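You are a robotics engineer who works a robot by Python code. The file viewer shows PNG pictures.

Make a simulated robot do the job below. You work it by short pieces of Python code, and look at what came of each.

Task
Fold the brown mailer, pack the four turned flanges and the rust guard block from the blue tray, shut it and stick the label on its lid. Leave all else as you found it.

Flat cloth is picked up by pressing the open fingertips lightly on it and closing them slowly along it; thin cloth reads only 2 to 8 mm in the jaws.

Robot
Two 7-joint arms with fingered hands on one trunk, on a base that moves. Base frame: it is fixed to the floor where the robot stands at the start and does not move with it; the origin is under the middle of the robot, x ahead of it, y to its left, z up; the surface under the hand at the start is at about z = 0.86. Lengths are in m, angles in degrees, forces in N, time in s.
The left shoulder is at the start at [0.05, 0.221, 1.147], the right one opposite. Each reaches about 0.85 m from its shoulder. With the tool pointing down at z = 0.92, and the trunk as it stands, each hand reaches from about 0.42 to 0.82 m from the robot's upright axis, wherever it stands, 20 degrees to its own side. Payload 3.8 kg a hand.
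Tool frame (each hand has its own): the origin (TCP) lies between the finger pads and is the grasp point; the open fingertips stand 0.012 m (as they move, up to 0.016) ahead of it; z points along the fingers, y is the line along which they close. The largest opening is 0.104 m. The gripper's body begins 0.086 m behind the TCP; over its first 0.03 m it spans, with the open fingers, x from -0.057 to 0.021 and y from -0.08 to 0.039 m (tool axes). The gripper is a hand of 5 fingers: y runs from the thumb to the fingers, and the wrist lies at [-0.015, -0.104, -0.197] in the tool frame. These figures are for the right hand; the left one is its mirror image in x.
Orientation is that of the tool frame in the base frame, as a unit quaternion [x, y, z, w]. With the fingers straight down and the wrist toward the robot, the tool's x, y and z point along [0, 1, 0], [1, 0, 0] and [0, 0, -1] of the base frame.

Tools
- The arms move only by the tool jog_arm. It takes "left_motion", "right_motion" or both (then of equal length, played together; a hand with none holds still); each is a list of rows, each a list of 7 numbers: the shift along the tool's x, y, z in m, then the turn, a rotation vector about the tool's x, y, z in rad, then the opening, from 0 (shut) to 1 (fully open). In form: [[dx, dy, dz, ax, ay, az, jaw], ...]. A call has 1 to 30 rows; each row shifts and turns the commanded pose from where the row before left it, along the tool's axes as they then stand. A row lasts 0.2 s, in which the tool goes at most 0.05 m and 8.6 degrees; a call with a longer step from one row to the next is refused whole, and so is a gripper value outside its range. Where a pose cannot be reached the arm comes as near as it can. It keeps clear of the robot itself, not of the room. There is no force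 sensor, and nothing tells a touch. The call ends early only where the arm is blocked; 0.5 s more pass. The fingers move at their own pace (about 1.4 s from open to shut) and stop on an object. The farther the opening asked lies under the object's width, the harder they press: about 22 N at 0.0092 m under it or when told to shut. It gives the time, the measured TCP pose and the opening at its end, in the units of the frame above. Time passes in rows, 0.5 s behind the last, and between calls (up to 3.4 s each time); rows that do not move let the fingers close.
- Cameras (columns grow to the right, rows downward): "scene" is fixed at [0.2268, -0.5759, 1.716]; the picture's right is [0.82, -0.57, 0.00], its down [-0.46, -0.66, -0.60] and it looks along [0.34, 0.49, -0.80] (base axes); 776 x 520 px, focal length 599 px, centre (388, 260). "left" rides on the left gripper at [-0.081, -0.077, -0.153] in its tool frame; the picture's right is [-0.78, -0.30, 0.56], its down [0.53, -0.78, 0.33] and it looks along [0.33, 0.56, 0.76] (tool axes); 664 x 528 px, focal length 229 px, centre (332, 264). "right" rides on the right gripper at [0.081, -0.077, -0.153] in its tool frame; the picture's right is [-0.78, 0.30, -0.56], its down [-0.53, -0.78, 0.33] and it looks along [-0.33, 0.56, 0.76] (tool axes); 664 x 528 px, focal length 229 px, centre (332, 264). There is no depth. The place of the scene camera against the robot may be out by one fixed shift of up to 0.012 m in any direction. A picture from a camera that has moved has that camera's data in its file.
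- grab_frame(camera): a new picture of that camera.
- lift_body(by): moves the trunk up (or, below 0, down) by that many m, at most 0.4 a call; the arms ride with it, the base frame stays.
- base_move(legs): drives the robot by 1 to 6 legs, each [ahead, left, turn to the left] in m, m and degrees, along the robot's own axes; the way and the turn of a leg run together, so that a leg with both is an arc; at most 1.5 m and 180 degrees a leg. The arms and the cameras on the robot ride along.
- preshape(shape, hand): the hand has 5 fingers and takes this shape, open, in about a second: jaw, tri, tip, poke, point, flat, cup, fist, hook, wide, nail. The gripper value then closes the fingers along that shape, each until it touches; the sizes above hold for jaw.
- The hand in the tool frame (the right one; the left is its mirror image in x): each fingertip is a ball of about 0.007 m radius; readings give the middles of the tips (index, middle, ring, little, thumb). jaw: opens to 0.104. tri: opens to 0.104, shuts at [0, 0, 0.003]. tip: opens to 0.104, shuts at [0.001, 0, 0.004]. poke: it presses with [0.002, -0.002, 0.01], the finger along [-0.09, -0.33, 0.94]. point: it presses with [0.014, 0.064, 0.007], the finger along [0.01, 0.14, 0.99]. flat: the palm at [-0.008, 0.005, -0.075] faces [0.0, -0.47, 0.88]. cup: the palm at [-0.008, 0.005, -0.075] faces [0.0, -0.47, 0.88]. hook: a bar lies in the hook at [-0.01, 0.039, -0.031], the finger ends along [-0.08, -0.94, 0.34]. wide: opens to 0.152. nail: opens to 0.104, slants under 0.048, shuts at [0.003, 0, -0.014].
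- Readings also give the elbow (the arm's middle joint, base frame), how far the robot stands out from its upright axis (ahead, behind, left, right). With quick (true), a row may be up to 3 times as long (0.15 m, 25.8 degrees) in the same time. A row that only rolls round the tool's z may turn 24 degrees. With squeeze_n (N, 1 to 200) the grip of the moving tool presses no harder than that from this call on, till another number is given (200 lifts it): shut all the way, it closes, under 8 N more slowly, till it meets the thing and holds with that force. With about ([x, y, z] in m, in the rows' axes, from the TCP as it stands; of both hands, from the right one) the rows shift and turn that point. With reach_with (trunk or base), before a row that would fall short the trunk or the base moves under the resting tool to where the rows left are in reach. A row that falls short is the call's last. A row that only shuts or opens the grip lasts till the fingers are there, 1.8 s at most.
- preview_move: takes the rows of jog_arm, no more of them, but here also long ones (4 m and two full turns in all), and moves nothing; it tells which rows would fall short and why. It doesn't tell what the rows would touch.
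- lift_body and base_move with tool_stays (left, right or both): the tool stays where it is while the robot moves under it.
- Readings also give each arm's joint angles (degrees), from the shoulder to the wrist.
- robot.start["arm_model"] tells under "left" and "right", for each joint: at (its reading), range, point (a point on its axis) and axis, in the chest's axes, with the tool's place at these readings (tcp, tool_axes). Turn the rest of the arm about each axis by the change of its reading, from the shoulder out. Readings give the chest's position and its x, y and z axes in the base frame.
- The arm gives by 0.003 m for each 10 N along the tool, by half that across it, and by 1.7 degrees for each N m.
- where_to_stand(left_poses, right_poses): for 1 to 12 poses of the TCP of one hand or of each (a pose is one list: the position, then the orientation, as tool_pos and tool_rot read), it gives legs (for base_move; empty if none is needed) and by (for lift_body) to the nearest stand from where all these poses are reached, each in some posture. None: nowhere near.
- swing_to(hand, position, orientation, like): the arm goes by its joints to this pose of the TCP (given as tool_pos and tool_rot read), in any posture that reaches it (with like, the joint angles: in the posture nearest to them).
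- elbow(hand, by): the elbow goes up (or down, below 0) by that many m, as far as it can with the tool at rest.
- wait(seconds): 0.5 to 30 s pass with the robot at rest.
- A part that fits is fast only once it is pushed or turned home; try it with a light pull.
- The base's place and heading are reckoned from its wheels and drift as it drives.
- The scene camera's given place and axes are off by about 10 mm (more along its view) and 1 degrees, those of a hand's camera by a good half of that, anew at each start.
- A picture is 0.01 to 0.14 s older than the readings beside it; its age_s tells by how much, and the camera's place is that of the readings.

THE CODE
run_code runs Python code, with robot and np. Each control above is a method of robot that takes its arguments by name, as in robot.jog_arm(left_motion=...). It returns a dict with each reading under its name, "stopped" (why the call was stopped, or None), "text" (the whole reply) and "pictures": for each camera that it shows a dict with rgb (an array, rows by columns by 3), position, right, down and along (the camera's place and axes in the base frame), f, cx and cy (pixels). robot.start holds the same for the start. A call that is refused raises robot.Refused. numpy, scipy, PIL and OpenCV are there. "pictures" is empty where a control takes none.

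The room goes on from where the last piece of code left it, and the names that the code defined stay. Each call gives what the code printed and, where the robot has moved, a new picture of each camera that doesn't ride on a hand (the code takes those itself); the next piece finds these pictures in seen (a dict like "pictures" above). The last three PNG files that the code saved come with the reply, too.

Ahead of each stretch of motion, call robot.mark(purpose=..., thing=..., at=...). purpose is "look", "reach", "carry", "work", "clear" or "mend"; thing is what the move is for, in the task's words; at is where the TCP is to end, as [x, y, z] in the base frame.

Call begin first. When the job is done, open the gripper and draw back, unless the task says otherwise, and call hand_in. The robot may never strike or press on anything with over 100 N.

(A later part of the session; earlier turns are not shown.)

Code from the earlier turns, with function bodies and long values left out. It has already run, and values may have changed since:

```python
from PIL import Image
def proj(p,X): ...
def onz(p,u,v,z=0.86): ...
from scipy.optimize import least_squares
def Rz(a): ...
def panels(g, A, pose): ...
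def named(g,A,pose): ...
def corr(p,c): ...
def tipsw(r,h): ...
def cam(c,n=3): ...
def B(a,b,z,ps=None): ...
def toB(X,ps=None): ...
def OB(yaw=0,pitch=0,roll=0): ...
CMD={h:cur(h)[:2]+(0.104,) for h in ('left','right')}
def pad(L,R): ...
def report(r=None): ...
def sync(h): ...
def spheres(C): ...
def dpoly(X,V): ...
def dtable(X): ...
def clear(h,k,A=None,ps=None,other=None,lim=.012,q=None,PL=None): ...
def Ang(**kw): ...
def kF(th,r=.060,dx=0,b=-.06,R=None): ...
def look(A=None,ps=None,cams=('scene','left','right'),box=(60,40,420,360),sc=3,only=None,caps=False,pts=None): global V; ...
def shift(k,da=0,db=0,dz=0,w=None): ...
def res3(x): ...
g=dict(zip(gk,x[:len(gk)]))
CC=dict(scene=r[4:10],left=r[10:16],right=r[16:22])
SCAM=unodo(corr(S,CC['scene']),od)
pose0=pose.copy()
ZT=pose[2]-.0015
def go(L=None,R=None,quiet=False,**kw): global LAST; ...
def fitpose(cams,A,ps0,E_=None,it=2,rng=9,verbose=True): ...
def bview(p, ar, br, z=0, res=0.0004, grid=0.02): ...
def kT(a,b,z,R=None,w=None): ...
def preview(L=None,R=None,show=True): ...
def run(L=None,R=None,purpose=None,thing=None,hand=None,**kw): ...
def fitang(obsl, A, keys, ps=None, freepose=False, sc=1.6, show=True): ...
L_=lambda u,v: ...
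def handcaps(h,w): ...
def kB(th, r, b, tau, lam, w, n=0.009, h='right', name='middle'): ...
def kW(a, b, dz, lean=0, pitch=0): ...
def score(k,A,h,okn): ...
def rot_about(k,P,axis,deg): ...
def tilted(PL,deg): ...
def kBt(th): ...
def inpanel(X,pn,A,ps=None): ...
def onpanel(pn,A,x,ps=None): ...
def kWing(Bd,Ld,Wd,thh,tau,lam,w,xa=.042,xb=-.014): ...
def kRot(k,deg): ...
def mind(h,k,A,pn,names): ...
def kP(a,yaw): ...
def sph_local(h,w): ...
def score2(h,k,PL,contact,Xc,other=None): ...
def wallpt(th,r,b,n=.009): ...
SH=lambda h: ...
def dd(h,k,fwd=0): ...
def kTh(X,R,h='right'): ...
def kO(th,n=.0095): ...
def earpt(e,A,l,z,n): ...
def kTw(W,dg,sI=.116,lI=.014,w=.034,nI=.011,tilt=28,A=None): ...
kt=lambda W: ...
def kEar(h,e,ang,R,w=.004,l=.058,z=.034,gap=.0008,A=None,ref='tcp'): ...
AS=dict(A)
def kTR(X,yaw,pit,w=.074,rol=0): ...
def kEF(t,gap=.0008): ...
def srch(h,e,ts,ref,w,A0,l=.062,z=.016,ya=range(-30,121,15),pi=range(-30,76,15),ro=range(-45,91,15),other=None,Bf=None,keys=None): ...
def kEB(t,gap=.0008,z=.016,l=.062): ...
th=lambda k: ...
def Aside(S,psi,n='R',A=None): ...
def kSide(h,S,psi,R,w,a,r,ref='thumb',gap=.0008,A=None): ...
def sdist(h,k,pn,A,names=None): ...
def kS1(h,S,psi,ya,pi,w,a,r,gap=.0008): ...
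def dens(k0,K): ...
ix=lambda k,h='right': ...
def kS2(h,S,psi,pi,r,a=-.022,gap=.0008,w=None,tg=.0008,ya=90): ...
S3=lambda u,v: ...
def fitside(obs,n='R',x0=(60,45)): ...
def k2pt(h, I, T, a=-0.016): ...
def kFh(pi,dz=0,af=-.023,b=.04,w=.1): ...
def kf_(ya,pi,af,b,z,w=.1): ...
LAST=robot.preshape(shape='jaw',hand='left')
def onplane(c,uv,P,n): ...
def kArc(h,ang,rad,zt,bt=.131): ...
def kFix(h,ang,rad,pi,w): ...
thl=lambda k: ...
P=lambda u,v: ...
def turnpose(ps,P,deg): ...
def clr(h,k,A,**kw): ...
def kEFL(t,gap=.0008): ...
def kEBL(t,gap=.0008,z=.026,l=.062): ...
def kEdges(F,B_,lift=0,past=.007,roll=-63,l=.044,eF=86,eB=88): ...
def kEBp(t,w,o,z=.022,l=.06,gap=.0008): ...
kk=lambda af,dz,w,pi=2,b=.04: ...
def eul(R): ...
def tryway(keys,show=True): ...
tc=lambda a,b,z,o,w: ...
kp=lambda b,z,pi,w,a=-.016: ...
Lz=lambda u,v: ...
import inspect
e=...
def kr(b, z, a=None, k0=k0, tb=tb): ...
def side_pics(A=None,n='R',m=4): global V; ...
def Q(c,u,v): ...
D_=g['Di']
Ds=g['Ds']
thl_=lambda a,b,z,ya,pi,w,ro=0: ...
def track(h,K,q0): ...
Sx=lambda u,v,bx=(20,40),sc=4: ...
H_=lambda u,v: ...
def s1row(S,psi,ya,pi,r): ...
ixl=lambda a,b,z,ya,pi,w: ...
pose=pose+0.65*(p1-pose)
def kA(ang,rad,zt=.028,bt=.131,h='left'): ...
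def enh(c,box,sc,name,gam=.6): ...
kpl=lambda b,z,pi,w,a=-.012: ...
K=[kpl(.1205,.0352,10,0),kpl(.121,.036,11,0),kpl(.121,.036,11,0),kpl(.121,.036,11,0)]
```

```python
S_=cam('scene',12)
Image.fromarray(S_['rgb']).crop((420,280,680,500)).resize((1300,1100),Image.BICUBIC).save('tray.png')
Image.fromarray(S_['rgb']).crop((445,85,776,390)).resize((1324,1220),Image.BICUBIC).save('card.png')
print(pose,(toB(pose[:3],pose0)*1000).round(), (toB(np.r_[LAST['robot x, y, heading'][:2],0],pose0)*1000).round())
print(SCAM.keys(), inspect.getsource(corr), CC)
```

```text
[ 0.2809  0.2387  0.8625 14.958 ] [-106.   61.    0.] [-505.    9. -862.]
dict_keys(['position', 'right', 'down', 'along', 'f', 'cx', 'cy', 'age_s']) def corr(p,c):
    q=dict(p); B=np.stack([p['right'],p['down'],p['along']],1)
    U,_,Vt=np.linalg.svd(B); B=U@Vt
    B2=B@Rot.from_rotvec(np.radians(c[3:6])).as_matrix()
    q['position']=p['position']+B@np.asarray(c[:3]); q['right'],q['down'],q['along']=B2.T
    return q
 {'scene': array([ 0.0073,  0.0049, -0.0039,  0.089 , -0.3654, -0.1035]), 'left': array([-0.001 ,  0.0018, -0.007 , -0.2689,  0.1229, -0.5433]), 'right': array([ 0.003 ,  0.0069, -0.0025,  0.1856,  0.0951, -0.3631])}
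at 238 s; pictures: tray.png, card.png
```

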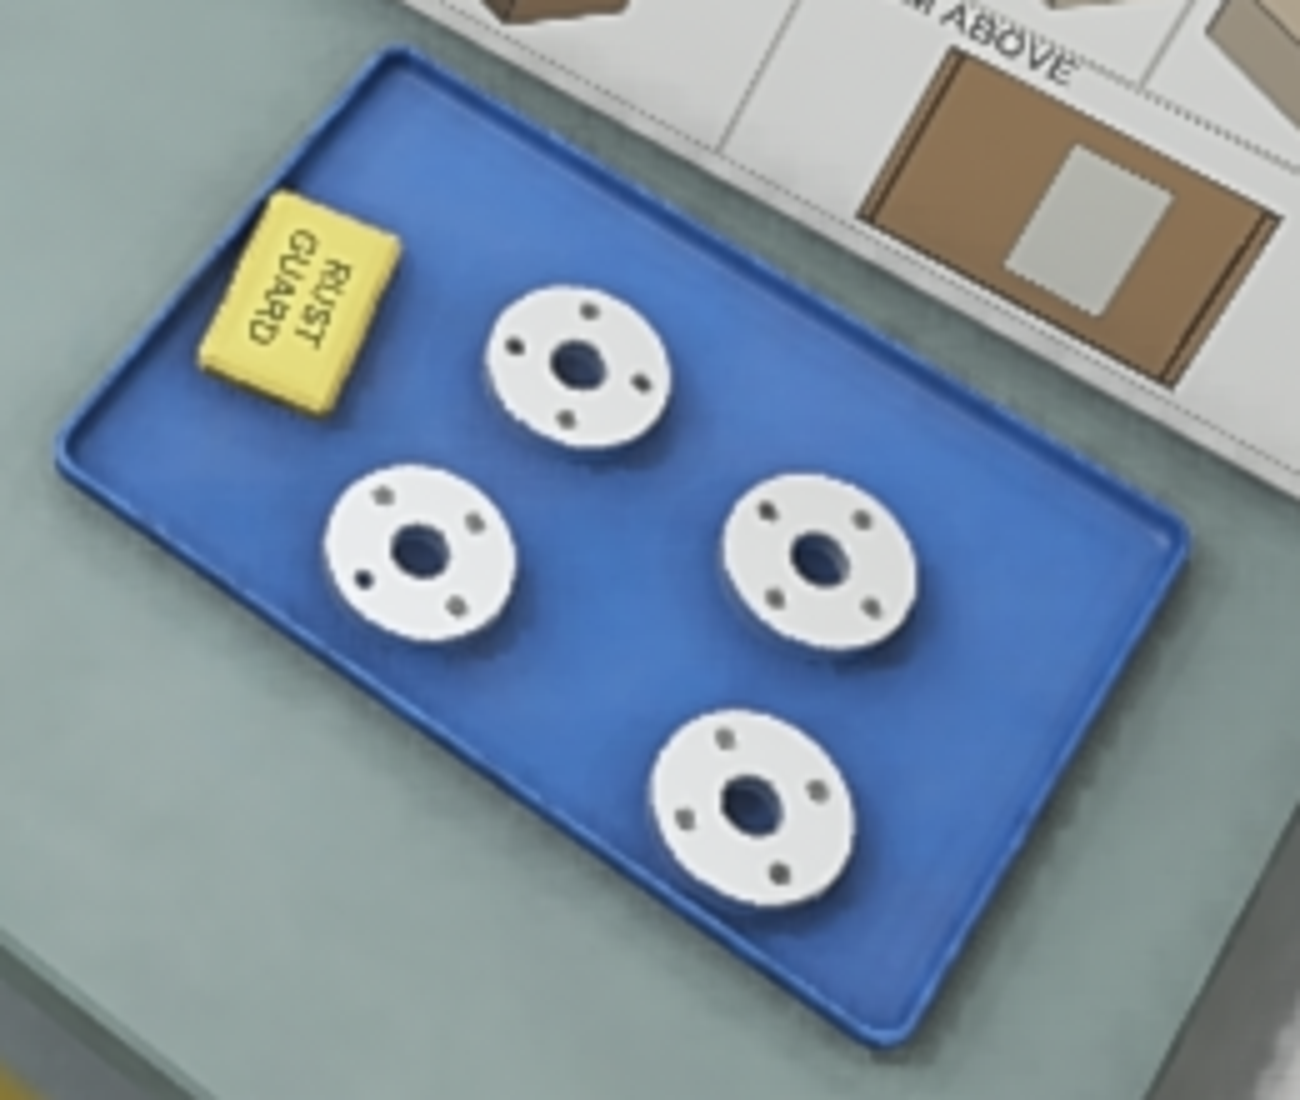

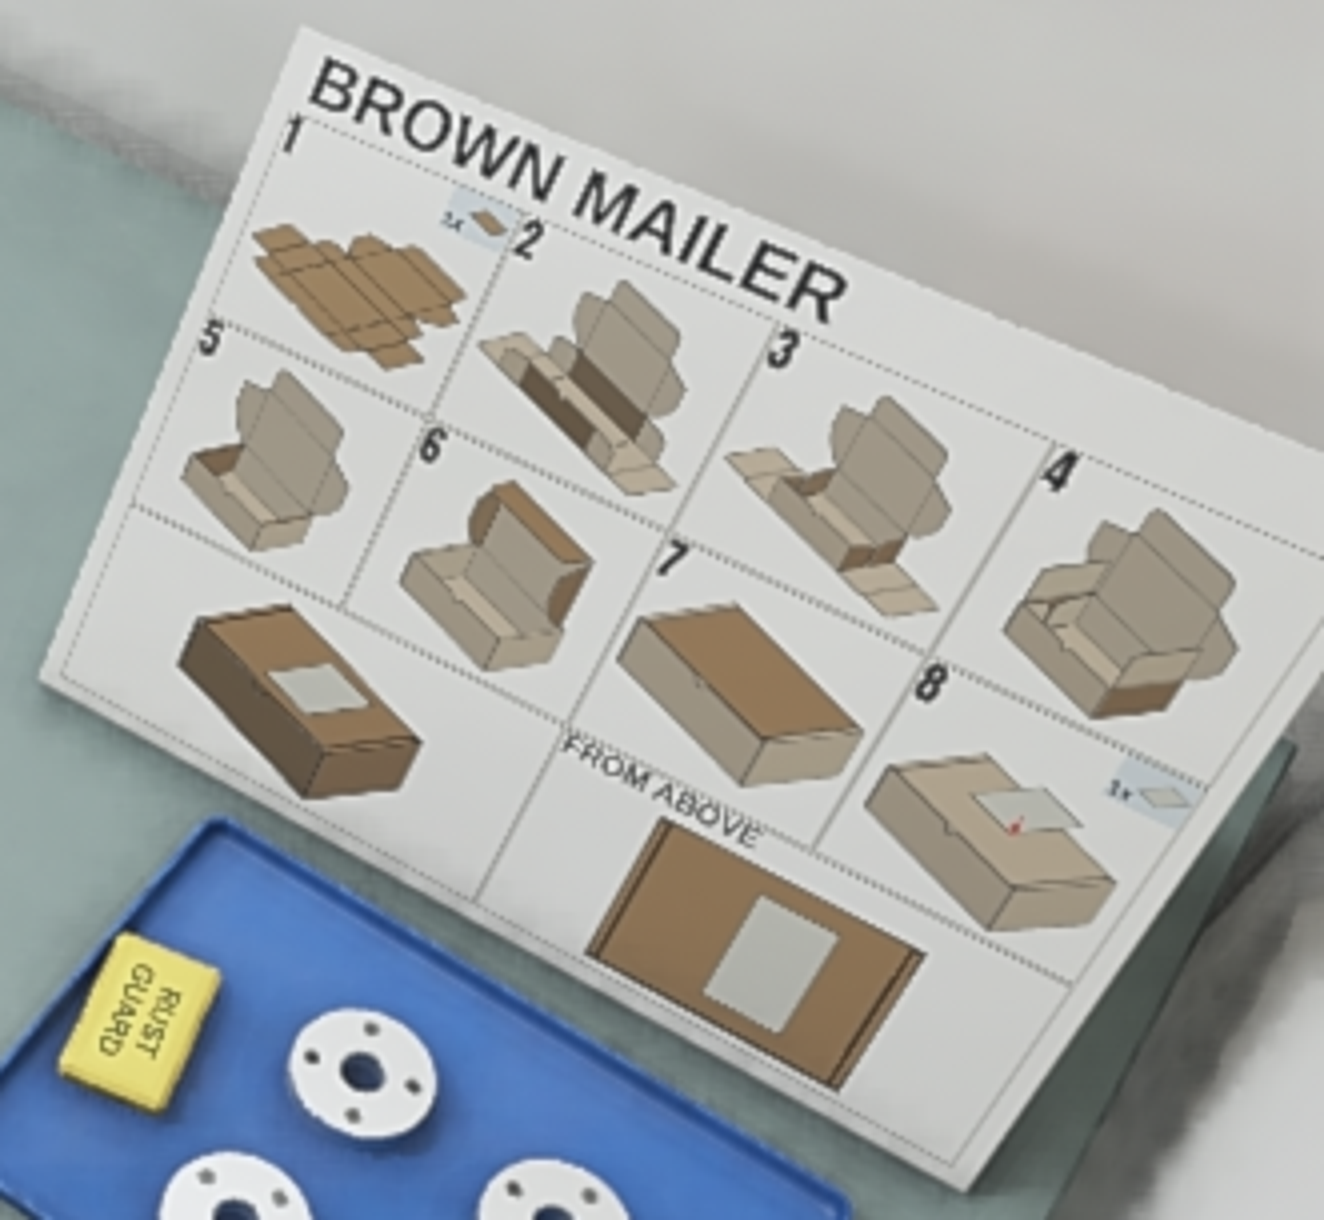

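```python
T5=lambda u,v: (420+(u+.5)/5,280+(v+.5)/5)
FL={'A':(578,365),'B':(420,551),'C':(820,560),'D':(751,805)}
for k_,uv in FL.items():
    X=onz(S_,*T5(*uv),ZT+.014); print(k_,X.round(4),(toB(X,pose0)*1000).round())
print('dia',np.linalg.norm(onz(S_,*T5(324,540),ZT+.014)-onz(S_,*T5(516,562),ZT+.014)))
for nm_,uvs,z in (('block',[(277,190),(402,235),(330,405),(197,352)],.02),('tray',[(397,42),(1192,528),(890,1050),(52,462)],.012)):
    print(nm_,[(toB(onz(S_,*T5(*uv),ZT+z),pose0)*1000).round()[:2].tolist() for uv in uvs])
C4=lambda u,v: (445+(u+.5)/4,85+(v+.5)/4)
c0=onz(S_,*C4(38,682),ZT); c1=onz(S_,*C4(967,1192),ZT); print('card foot',(toB(c0,pose0)*1000).round(),(toB(c1,pose0)*1000).round())
e=(c1-c0)/np.linalg.norm(c1-c0); ct=onplane(S_,*C4(303,25),c0,e); print('card top left',(toB(ct,pose0)*1000).round())
```

```text
A [ 0.6666 -0.3497  0.875 ] [  88. -616.   13.]
B [ 0.5841 -0.3688  0.875 ] [   4. -609.   13.]
C [ 0.6809 -0.4397  0.875 ] [  75. -706.   12.]
D [ 0.6099 -0.4817  0.875 ] [  -5. -725.   13.]
dia 0.05746882522352644
block [[80.0, -508.0], [91.0, -548.0], [25.0, -563.0], [15.0, -520.0]]
tray [[159.0, -506.0], [155.0, -790.0], [-42.0, -787.0], [-40.0, -504.0]]
card foot [ 179. -402.   -1.] [ 194. -824.   -1.]
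Traceback (most recent call last):
  File "code175", line 10, in <module>
    e=(c1-c0)/np.linalg.norm(c1-c0); ct=onplane(S_,*C4(303,25),c0,e); print('card top left',(toB(ct,pose0)*1000).round())
                                        ~~~~~~~^^^^^^^^^^^^^^^^^^^^^
TypeError: onplane() takes 4 positional arguments but 5 were given
at 238 s; pictures: none, as the robot has not moved
```

```python
KL=[kpl(.121,.034,8,0),kpl(.121,.0315,5,0),kpl(.121,.029,2,0),kpl(.121,.028,1,0)]
run(L=KL,purpose='work',thing='left inner wall of the brown mailer',hand='left')
AS.update(SL=90,RL=90,IL=90,EFL=90,EBL=90)
side_pics(AS,'L')
```

```text
left tcp [-11.6 119.5  31.9] err [ 0.4 -1.5  3.9] rot [-0.   0.  -0.3] w 0.0081 q [ 67  66 -86 105 -70  53 113]
right tcp [  -6.9 -109.2   10.1] err [0.3 0.8 8.1] rot [ 2.1 -0.5  0.2] w 0.0943 q [ 25  31 -37 105  67 -76 -49]
t 239.4 stopped None chest z 1.2529
tips [[-17.4, 110.3, 28.9], [-2.1, 109.0, 28.7], [16.4, 107.6, 33.3], [30.6, 108.1, 45.2], [-12.5, 127.9, 29.7]]
left (203, 215, 432, 364) 5
right (320, 58, 473, 218) 7
scene (54, 132, 170, 236) 8
at 239 s; pictures: scene, left.png, right.png, scene.png
```

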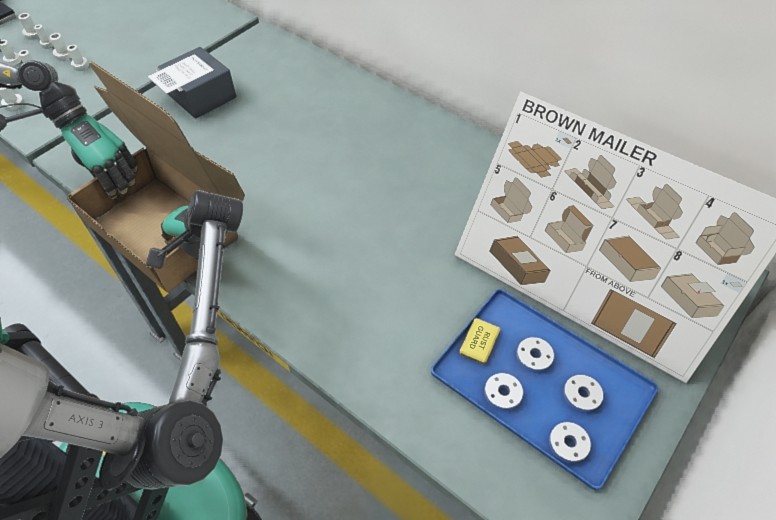

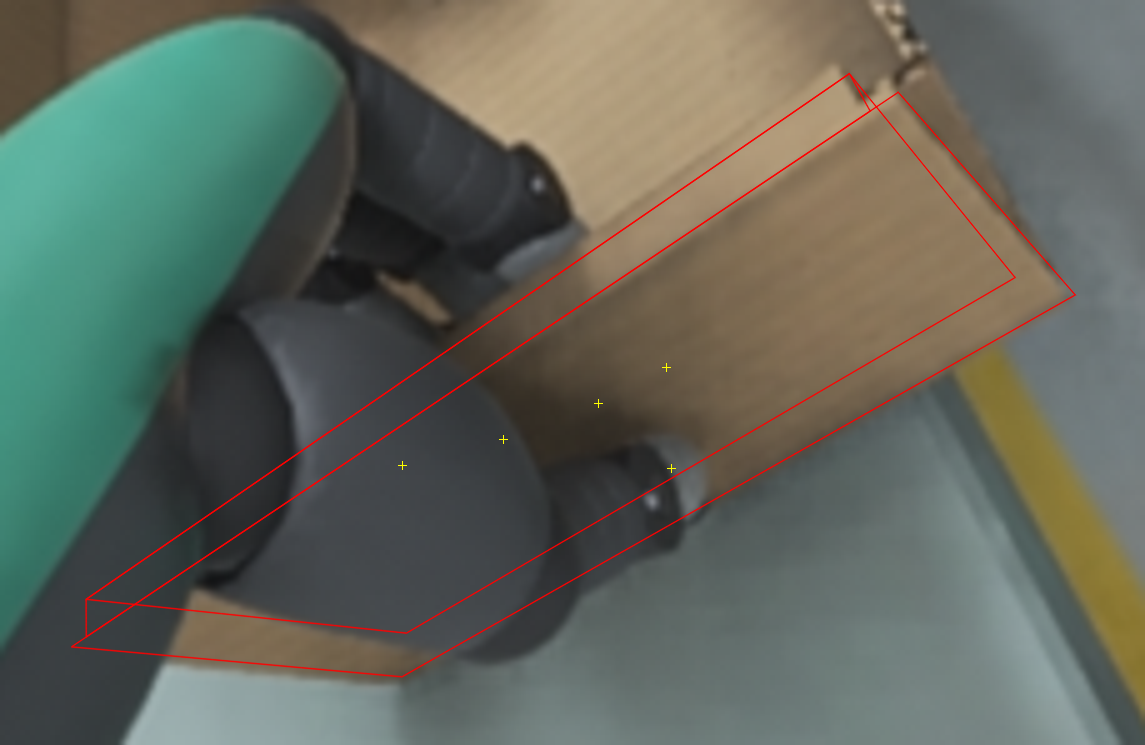

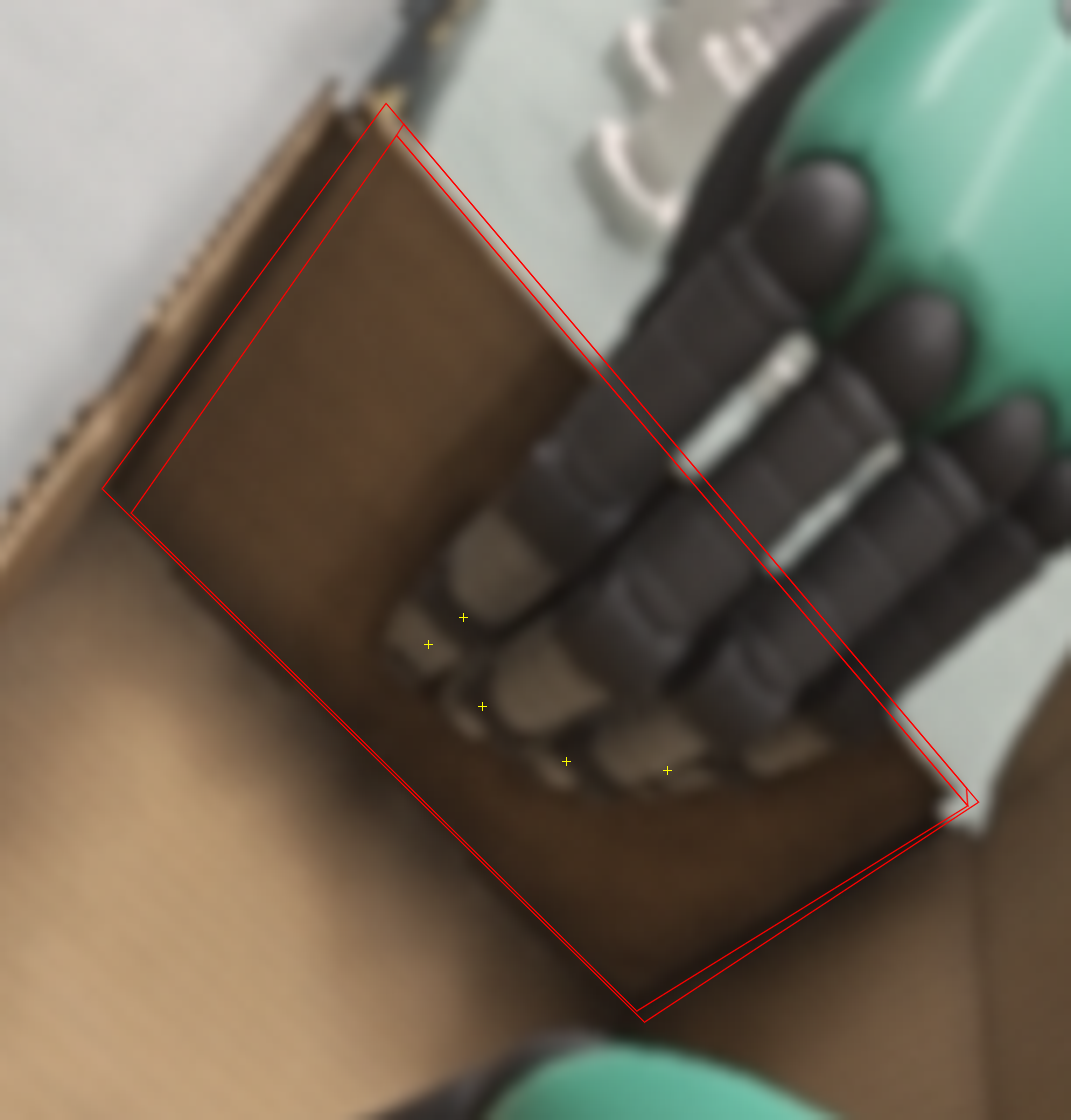

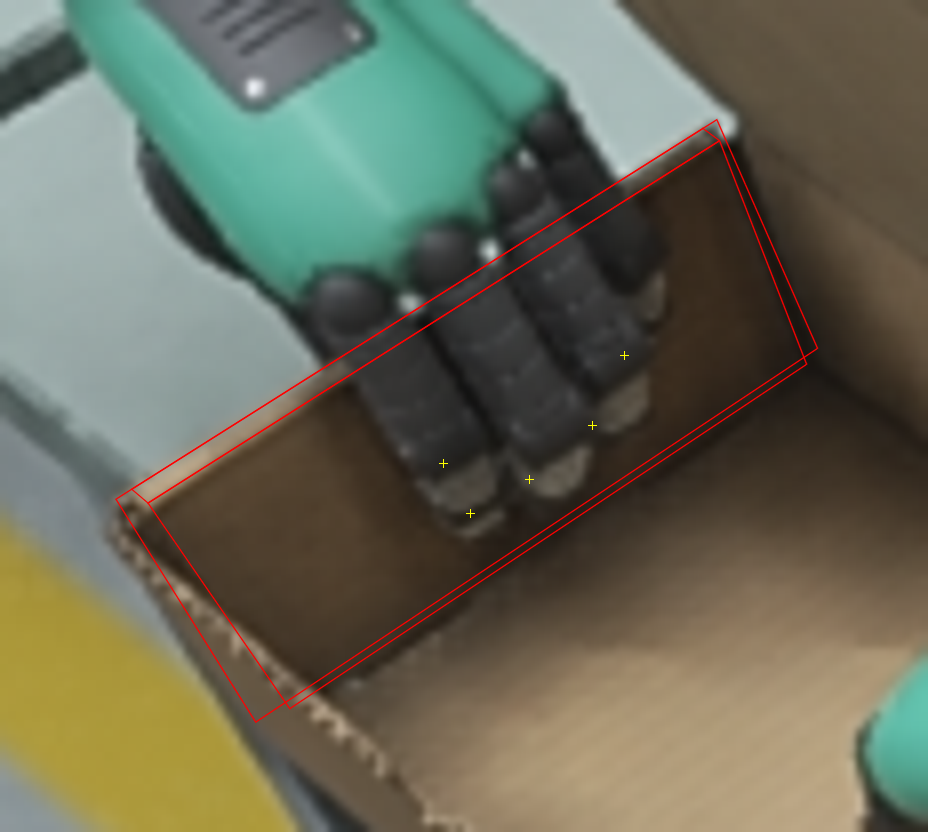

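```python
KR=[kp(-.112,.012,0,.090,-.008),kp(-.116,.022,0,.076,-.010),kp(-.119,.030,1,.061,-.012),kp(-.1215,.033,2,.046,-.012),kp(-.1215,.033,2,.031,-.012),kp(-.1215,.033,2,.016,-.012),kp(-.1215,.033,2,.002,-.012),kp(-.1215,.033,2,.002,-.012),kp(-.1215,.033,2,.002,-.012)]
KL=[CMD['left']]*6+[kpl(.1205,.030,1,0),kpl(.120,.0315,1,0),kpl(.120,.0315,1,0)]
run(L=KL,R=KR,purpose='reach',thing='brown mailer',hand='right')
print((np.array([toB(x) for x in tipsw(LAST,'right')])*1000).round(1))
mv=lambda k,d,dyaw=0:(rot_about(k,B(0,0,0),Rz(dyaw)) if False else (B(0,0,0)+Rz(dyaw)@(k[0]-B(0,0,0))+Rz(pose[3])@np.array(d),Rz(dyaw)@k[1],k[2]))
ds=[((0,0,.005),0),((.002,-.002,.012),.1),((.010,-.016,.017),.4),((.020,-.036,.018),.8),((.028,-.054,.018),1.2),((.030,-.060,.018),1.3)]
KLc=[mv(CMD['left'],d,y) for d,y in ds]; KRc=[mv(CMD['right'],d,y) for d,y in ds]
preview(L=KLc,R=KRc)
```

```text
left tcp [ -9.6 118.8  32.3] err [ 2.4 -1.2  0.8] rot [-0.   0.1 -0.4] w 0.0078 q [ 69  66 -88 105 -69  53 113]
right tcp [ -11.7 -121.1   31.5] err [ 0.3  0.4 -1.5] rot [-0.2 -0.   0.2] w 0.0047 q [ 25  33 -35 109  69 -78 -47]
t 243.1 stopped None chest z 1.2542
[[ -17.6 -114.3   27.6]
 [  -0.8 -113.8   27.2]
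 [  16.4 -113.9   29.9]
 [  31.6 -114.1   43.8]
 [ -11.9 -133.2   27.6]]
preview(6 rows): every row is in reach
at 243 s; pictures: scene
```

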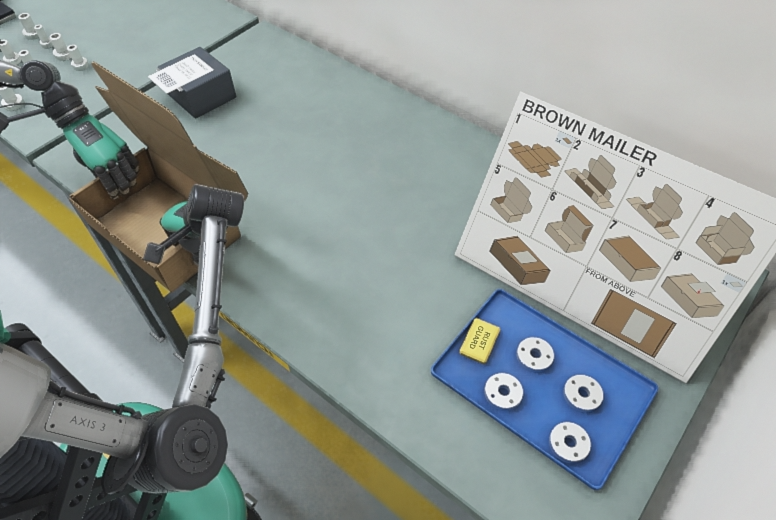

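```python
run(L=KLc,R=KRc,purpose='carry',thing='brown mailer',hand='right')
x0,y0,h0=LAST['robot x, y, heading']
tgt=CMD['right'][0]+Rz(h0)@np.array([.045,-.205,0])
robot.mark(purpose='carry',thing='brown mailer',at=[float(v) for v in tgt])
LAST=robot.base_move(legs=[[.045,-.205,0]]); print(LAST['text'])
x1,y1,h1=LAST['robot x, y, heading']
def ride(X): return np.r_[x1,y1,0]+Rz(h1-h0)@(X-np.r_[x0,y0,0])
for h in CMD: CMD[h]=(ride(CMD[h][0]),Rz(h1-h0)@CMD[h][1],CMD[h][2])
pose_old=pose.copy()
c=ride(B(.030,-.060-.0026,0)); pose=np.r_[c[:2],pose[2],pose[3]+1.3+h1-h0]; print(pose,(toB(pose[:3],pose0)*1000).round()); report()
```

```text
left tcp [17.4 58.  50.1] err [ 2.1 -1.7  0.6] rot [ 0.1 -0.1 -0.4] w 0.0077 q [ 72  56 -88 103 -74  52 124]
right tcp [  21.4 -181.9   48.9] err [ 0.6 -0.2 -2.1] rot [-0.4  0.2  0.5] w 0.0024 q [ 28  37 -30 103  77 -83 -55]
t 244.8 stopped None chest z 1.2542
t: 247.1
left_tool_pos: [0.3847, 0.11, 0.9138]
left_tool_rot: [0.99, 0.137, 0.003, 0.009]
left_grip_width: 0.0076
left_shape: jaw
left_fingertips: [[-0.0046, 0.0109, 0.0042], [0.0121, 0.0114, 0.0037], [0.0272, 0.0119, -0.0013], [0.0427, 0.0115, -0.0123], [-0.001, -0.0084, 0.002]]
left_joint angles: [71.7, 56.1, -87.7, 103.1, -73.7, 52.2, 124.0]
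left_elbow: [0.0833, 0.3596, 1.1841]
right_tool_pos: [0.4491, -0.1206, 0.9111]
right_tool_rot: [-0.142, 0.99, 0.014, -0.003]
right_grip_width: 0.002
right_shape: jaw
right_fingertips: [[0.0091, 0.0067, 0.0044], [-0.0109, 0.0072, 0.0045], [-0.0273, 0.007, 0.0004], [-0.0429, 0.0075, -0.0139], [0.0025, -0.0126, 0.0026]]
right_joint angles: [27.6, 37.3, -29.8, 103.1, 77.3, -82.8, -55.3]
right_elbow: [0.2677, -0.4498, 1.044]
trunk travel left (down, up): [-0.324, 0.132]
robot x, y, heading: [0.0168, -0.1229, 16.3]
stands out: [0.483, 0.385, 0.516, 0.465]
chest position: [0.0014, -0.1247, 1.2528]
chest axes: [[0.9589, 0.2798, -0.0477], [-0.2802, 0.9599, -0.001], [0.0455, 0.0143, 0.9989]]
[ 0.4274 -0.0076  0.8625 16.258 ] [ -39. -218.    0.]
left tcp [ -8.1 124.9  51.3] err [3.8 2.3 1.8] rot [-0.1 -0.2 -0.5] w 0.0076 q [ 72  56 -88 103 -74  52 124]
right tcp [ -10.9 -114.6   48.6] err [ 1.1  4.3 -2.4] rot [-0.4  0.1  0.1] w 0.002 q [ 28  37 -30 103  77 -83 -55]
t 247.1 stopped None chest z 1.2528
at 247 s; pictures: scene
```

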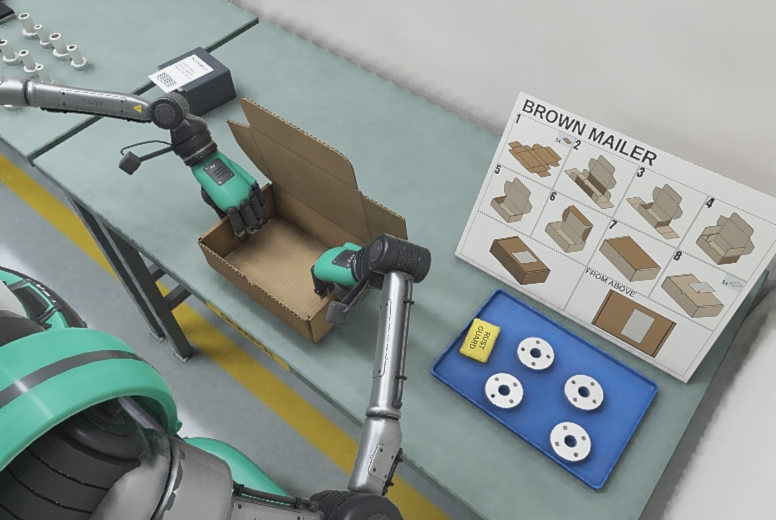

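```python
sh=lambda k,d,w=None:(k[0]+Rz(pose[3])@np.array(d),k[1],k[2] if w is None else w)
seq=[((.004,0,-.006),None),((.008,0,-.013),None),((.008,0,-.018),None),((.008,0,-.0195),None)]
KL=[sh(CMD['left'],d,w) for d,w in seq]; KR=[sh(CMD['right'],d,w) for d,w in seq]
run(L=KL,R=KR,purpose='carry',thing='brown mailer',hand='right')
seq=[((0,0,0),.015),((0,0,.002),.03),((0,0,.010),.045),((0,0,.026),.058)]
KL=[sh(CMD['left'],d,w) for d,w in seq]; KR=[sh(CMD['right'],d,w) for d,w in seq]
run(L=KL,R=KR,purpose='clear',thing='brown mailer',hand='right')
pose[:3]+=Rz(pose[3])@np.array([.010,.003,0])
look(AS,box=(170,70,450,370),sc=4,pts=np.vstack([tipsw(LAST,'left'),tipsw(LAST,'right')]))
```

```text
left tcp [ -1.1 123.6  33. ] err [2.9 1.  3. ] rot [-0.2 -0.2 -0.7] w 0.0075 q [ 70  54 -88 100 -74  51 121]
right tcp [  -2.2 -115.5   30.9] err [ 1.8  3.4 -0.6] rot [-0.4  0.1  0.4] w 0.0024 q [ 28  36 -31  99  76 -82 -58]
t 248.9 stopped None chest z 1.2531
left tcp [ -0.6 125.   57.8] err [3.4 2.4 1.8] rot [-0.2 -0.3 -0.5] w 0.0568 q [ 72  55 -87 102 -73  53 124]
right tcp [  -2.4 -113.7   56. ] err [ 1.6  5.2 -1.5] rot [-0.4  0.1  0.3] w 0.0568 q [ 29  37 -30 102  78 -84 -55]
t 251.6 stopped None chest z 1.2531
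at 252 s; pictures: scene, scene.png, left.png, right.png
```

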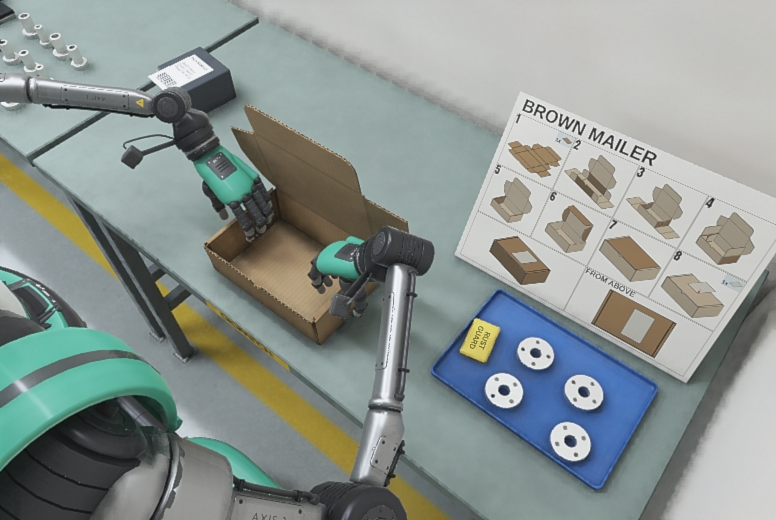

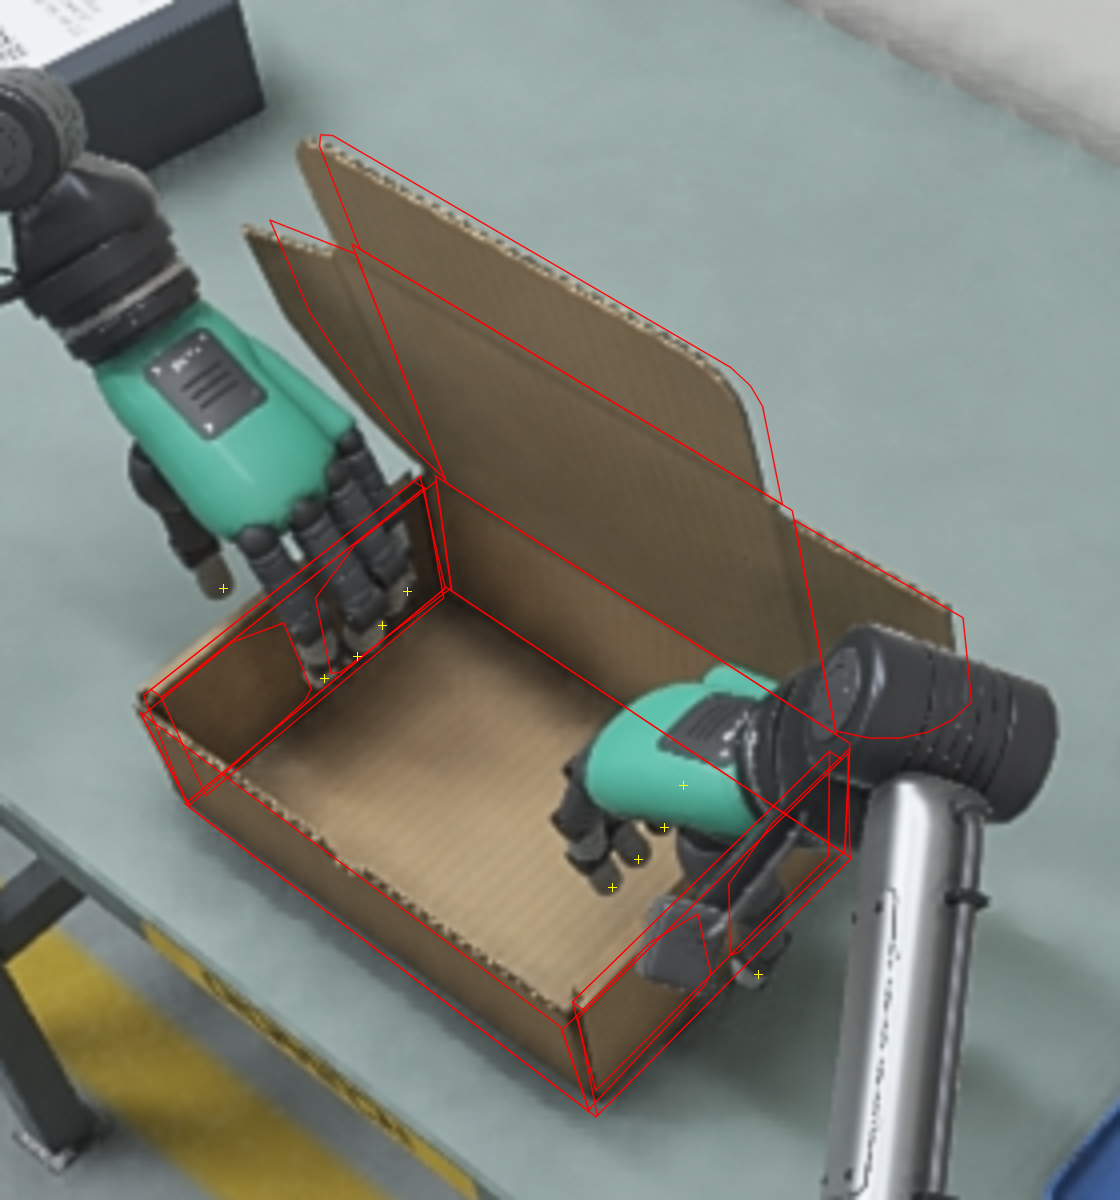

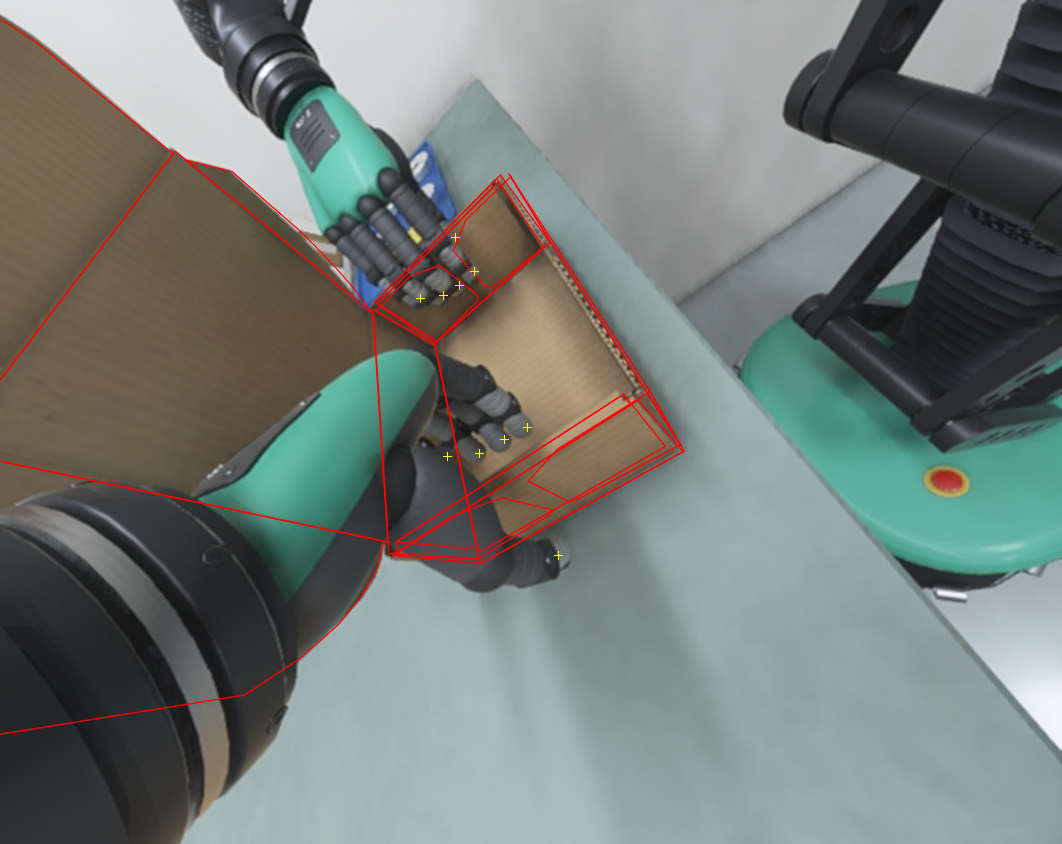

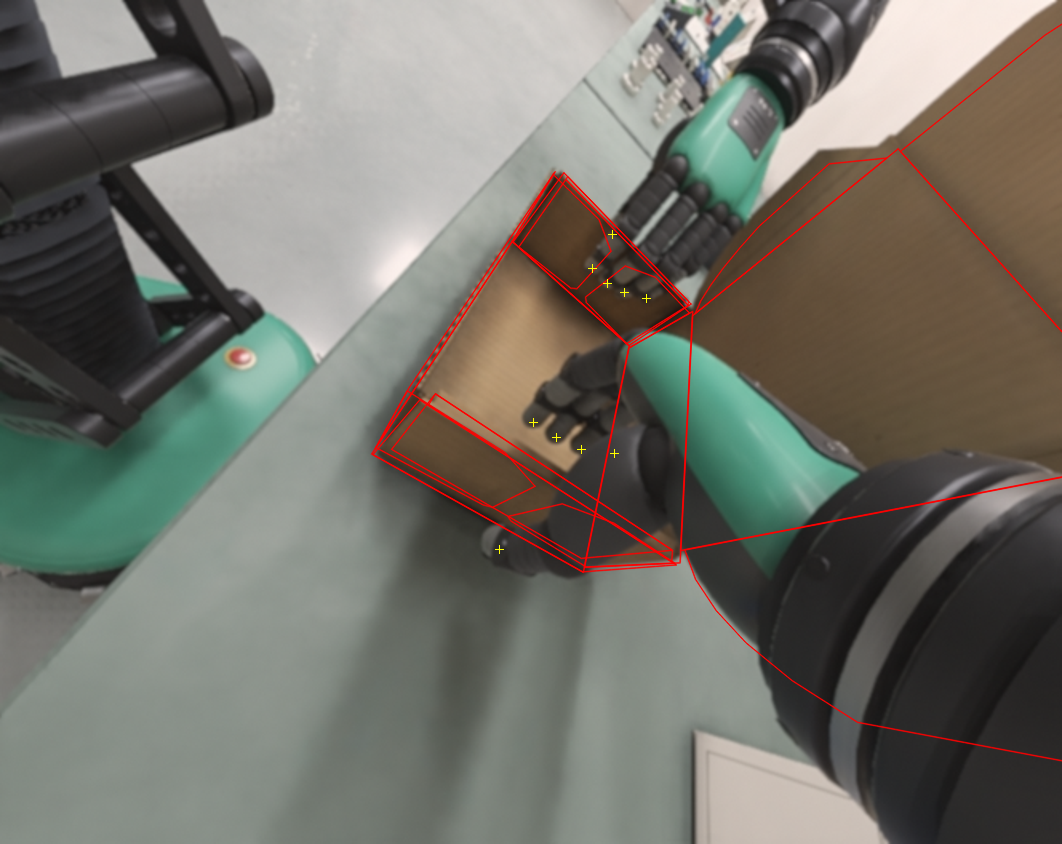

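```python
V={c:cam(c,8) for c in ('left','right','scene')}
enh('left',(220,90,440,365),4,'left.png',.8); enh('right',(220,95,445,370),4,'right.png',.8); enh('scene',(190,95,420,360),4,'scene.png',.8)
sync('left'); sync('right')
```

```text
at 252 s; pictures: left.png, right.png, scene.png
```

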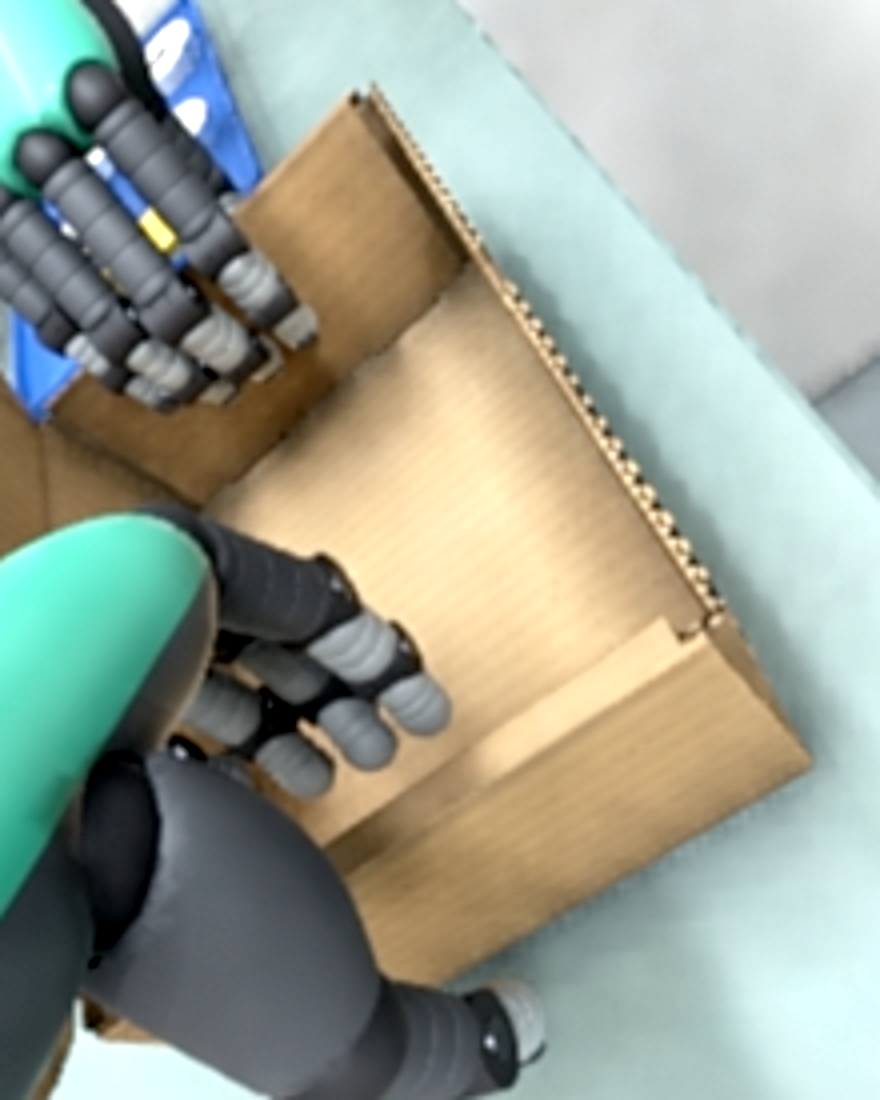

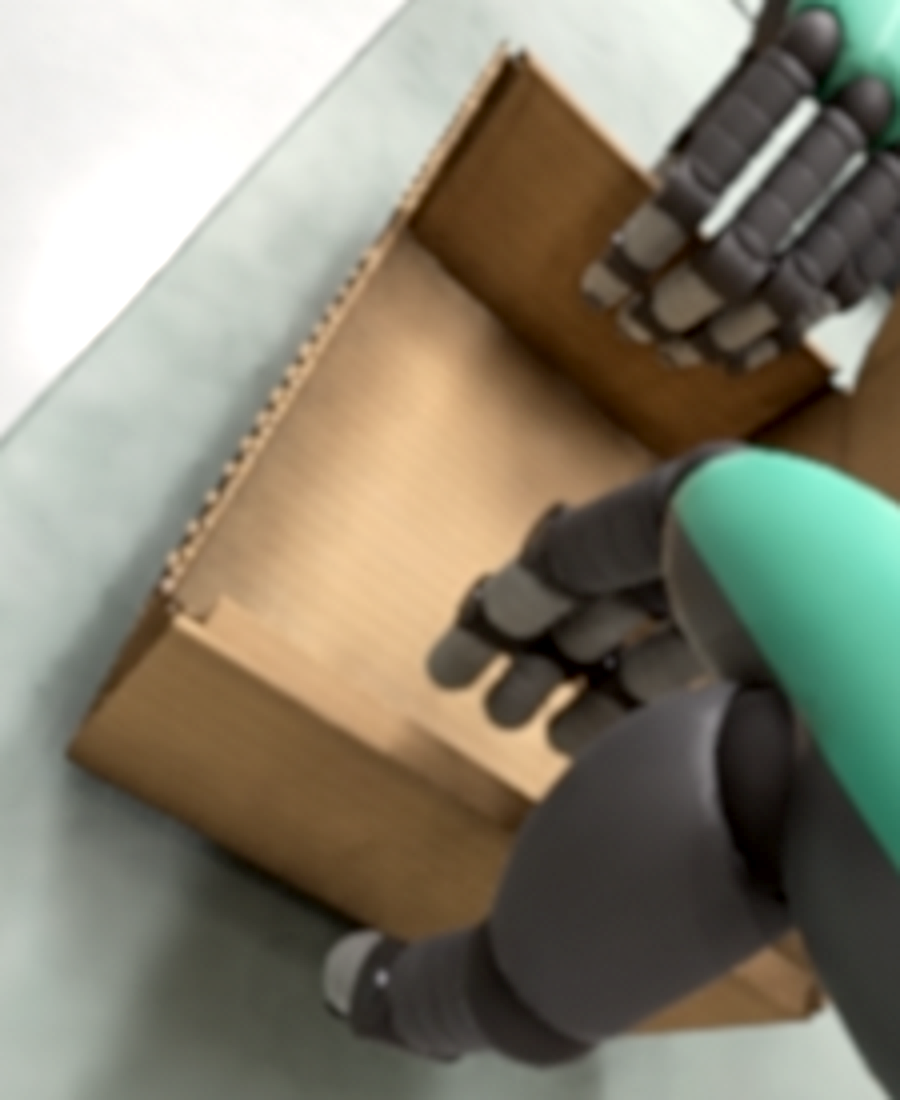

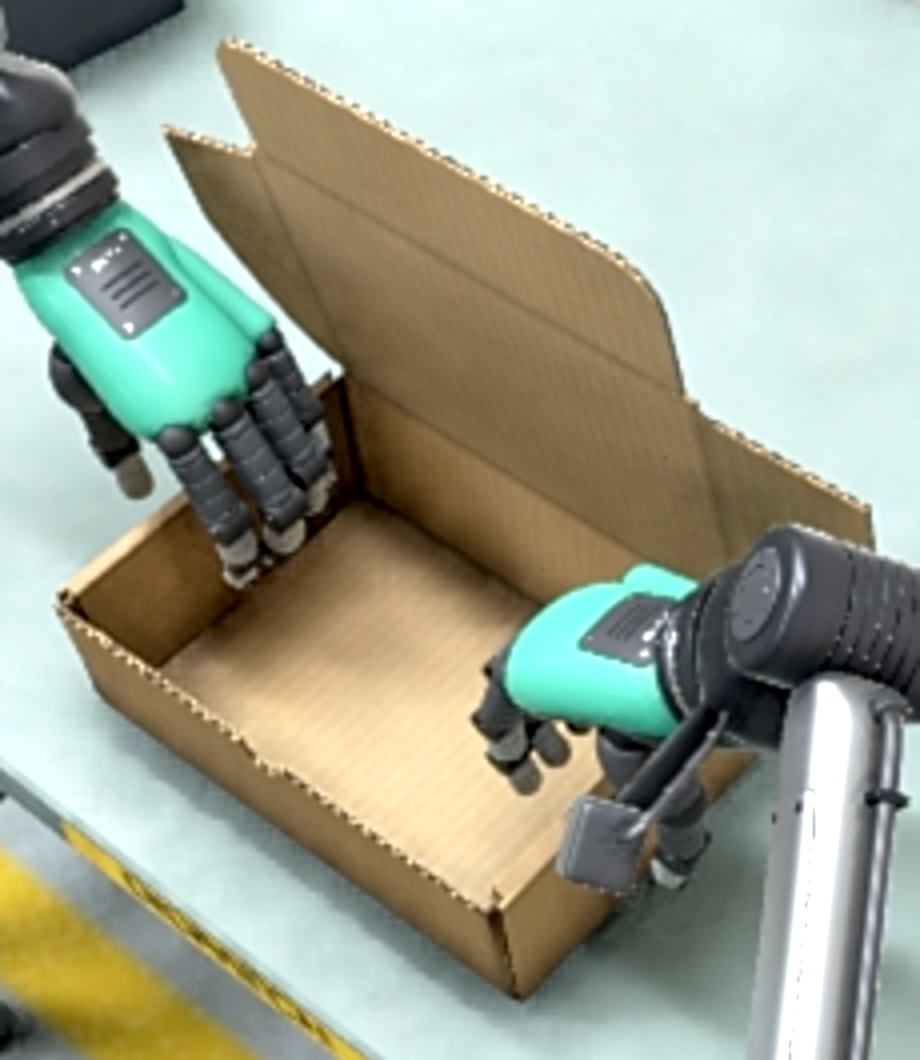

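```python
s_,l_,r_=V['scene'],V['left'],V['right']
ob=[(l_,'sFL',Q('left',707,635)),(l_,('SL',-Ds,0),Q('left',812,765)),(l_,('IL',-D_,0),Q('left',662,616)),(l_,'sBL',Q('left',88,1030)),(l_,'fTopR',Q('left',373,87)),(l_,'sFR',Q('left',355,92)),(l_,'bTopR',Q('left',42,425)),(l_,'fTopL',Q('left',722,610)),
(r_,'sFR',Q('right',176,617)),(r_,('SR',-Ds,0),Q('right',68,753)),(r_,('IR',-D_,0),Q('right',224,595)),(r_,'sBR',Q('right',815,1015)),(r_,'fTopL',Q('right',507,44)),(r_,'sFL',Q('right',527,50)),(r_,'bTopL',Q('right',850,390)),(r_,'fTopR',Q('right',163,590))]
A1,p1=fitang(ob,AS,['F','B','SL','SR'],freepose=True); print(p1-pose)
pose=p1.copy(); AS.update(A1)
obs=[('fTopL',(58,610)),('sFL',(57,593)),('bTopL',(345,372)),('sBL',(332,372)),('bFL',(103,695)),(('SR',-Ds,0),(521,1000)),('sFR',(500,912)),('fTopR',(487,912))]
N=named(g,AS,pose); T=panels(g,AS,pose)
Xs=[N[k] if isinstance(k,str) else (T[k[0]]@np.array([k[1],k[2],0,1]))[:3] for k,_ in obs]; us=[Q('scene',*uv) for _,uv in obs]
tl,tr=tipsw(LAST,'left'),tipsw(LAST,'right')
Xs+=[tl[4],tr[0],tr[1]]; us+=[Q('scene',136,484),Q('scene',526,780),Q('scene',556,752)]
def fs(x): 
    c=dict(SCAM); c['position']=SCAM['position']+np.r_[x*.001,0]; return np.concatenate([proj(c,X)-u for X,u in zip(Xs,us)])
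s=least_squares(fs,[0,0],loss='soft_l1'); print(s.x,s.fun.round(1))
```

```text
{'F': 87.1, 'B': 85.6, 'SL': 91.9, 'SR': 91.4} [0.4 1.6 0.6] res [ 1.2 -1.   4.5  1.3  0.2  2.6  3.5 -0.8  2.9 -0.9  3.2 -1.8  1.3 -0.8  3.7  2.1  2.8 -0.5 -1.5  1.4  3.6  3.6  0.6  0.6  0.9  1.8  0.1  0.7  0.6  1.4 -0.1
  2.3]
[0.0004 0.0016 0.     0.5532]
[-0.0289 -3.3247] [-0.1 -1.4  1.3 -0.2  1.  -1.   1.  -0.  -0.1  1.3 -1.5  1.1 -2.  -2.  -1.4  0.3  1.1 -0.1  0.5  0.5 -0.3  0.5]
at 252 s; pictures: none, as the robot has not moved
```

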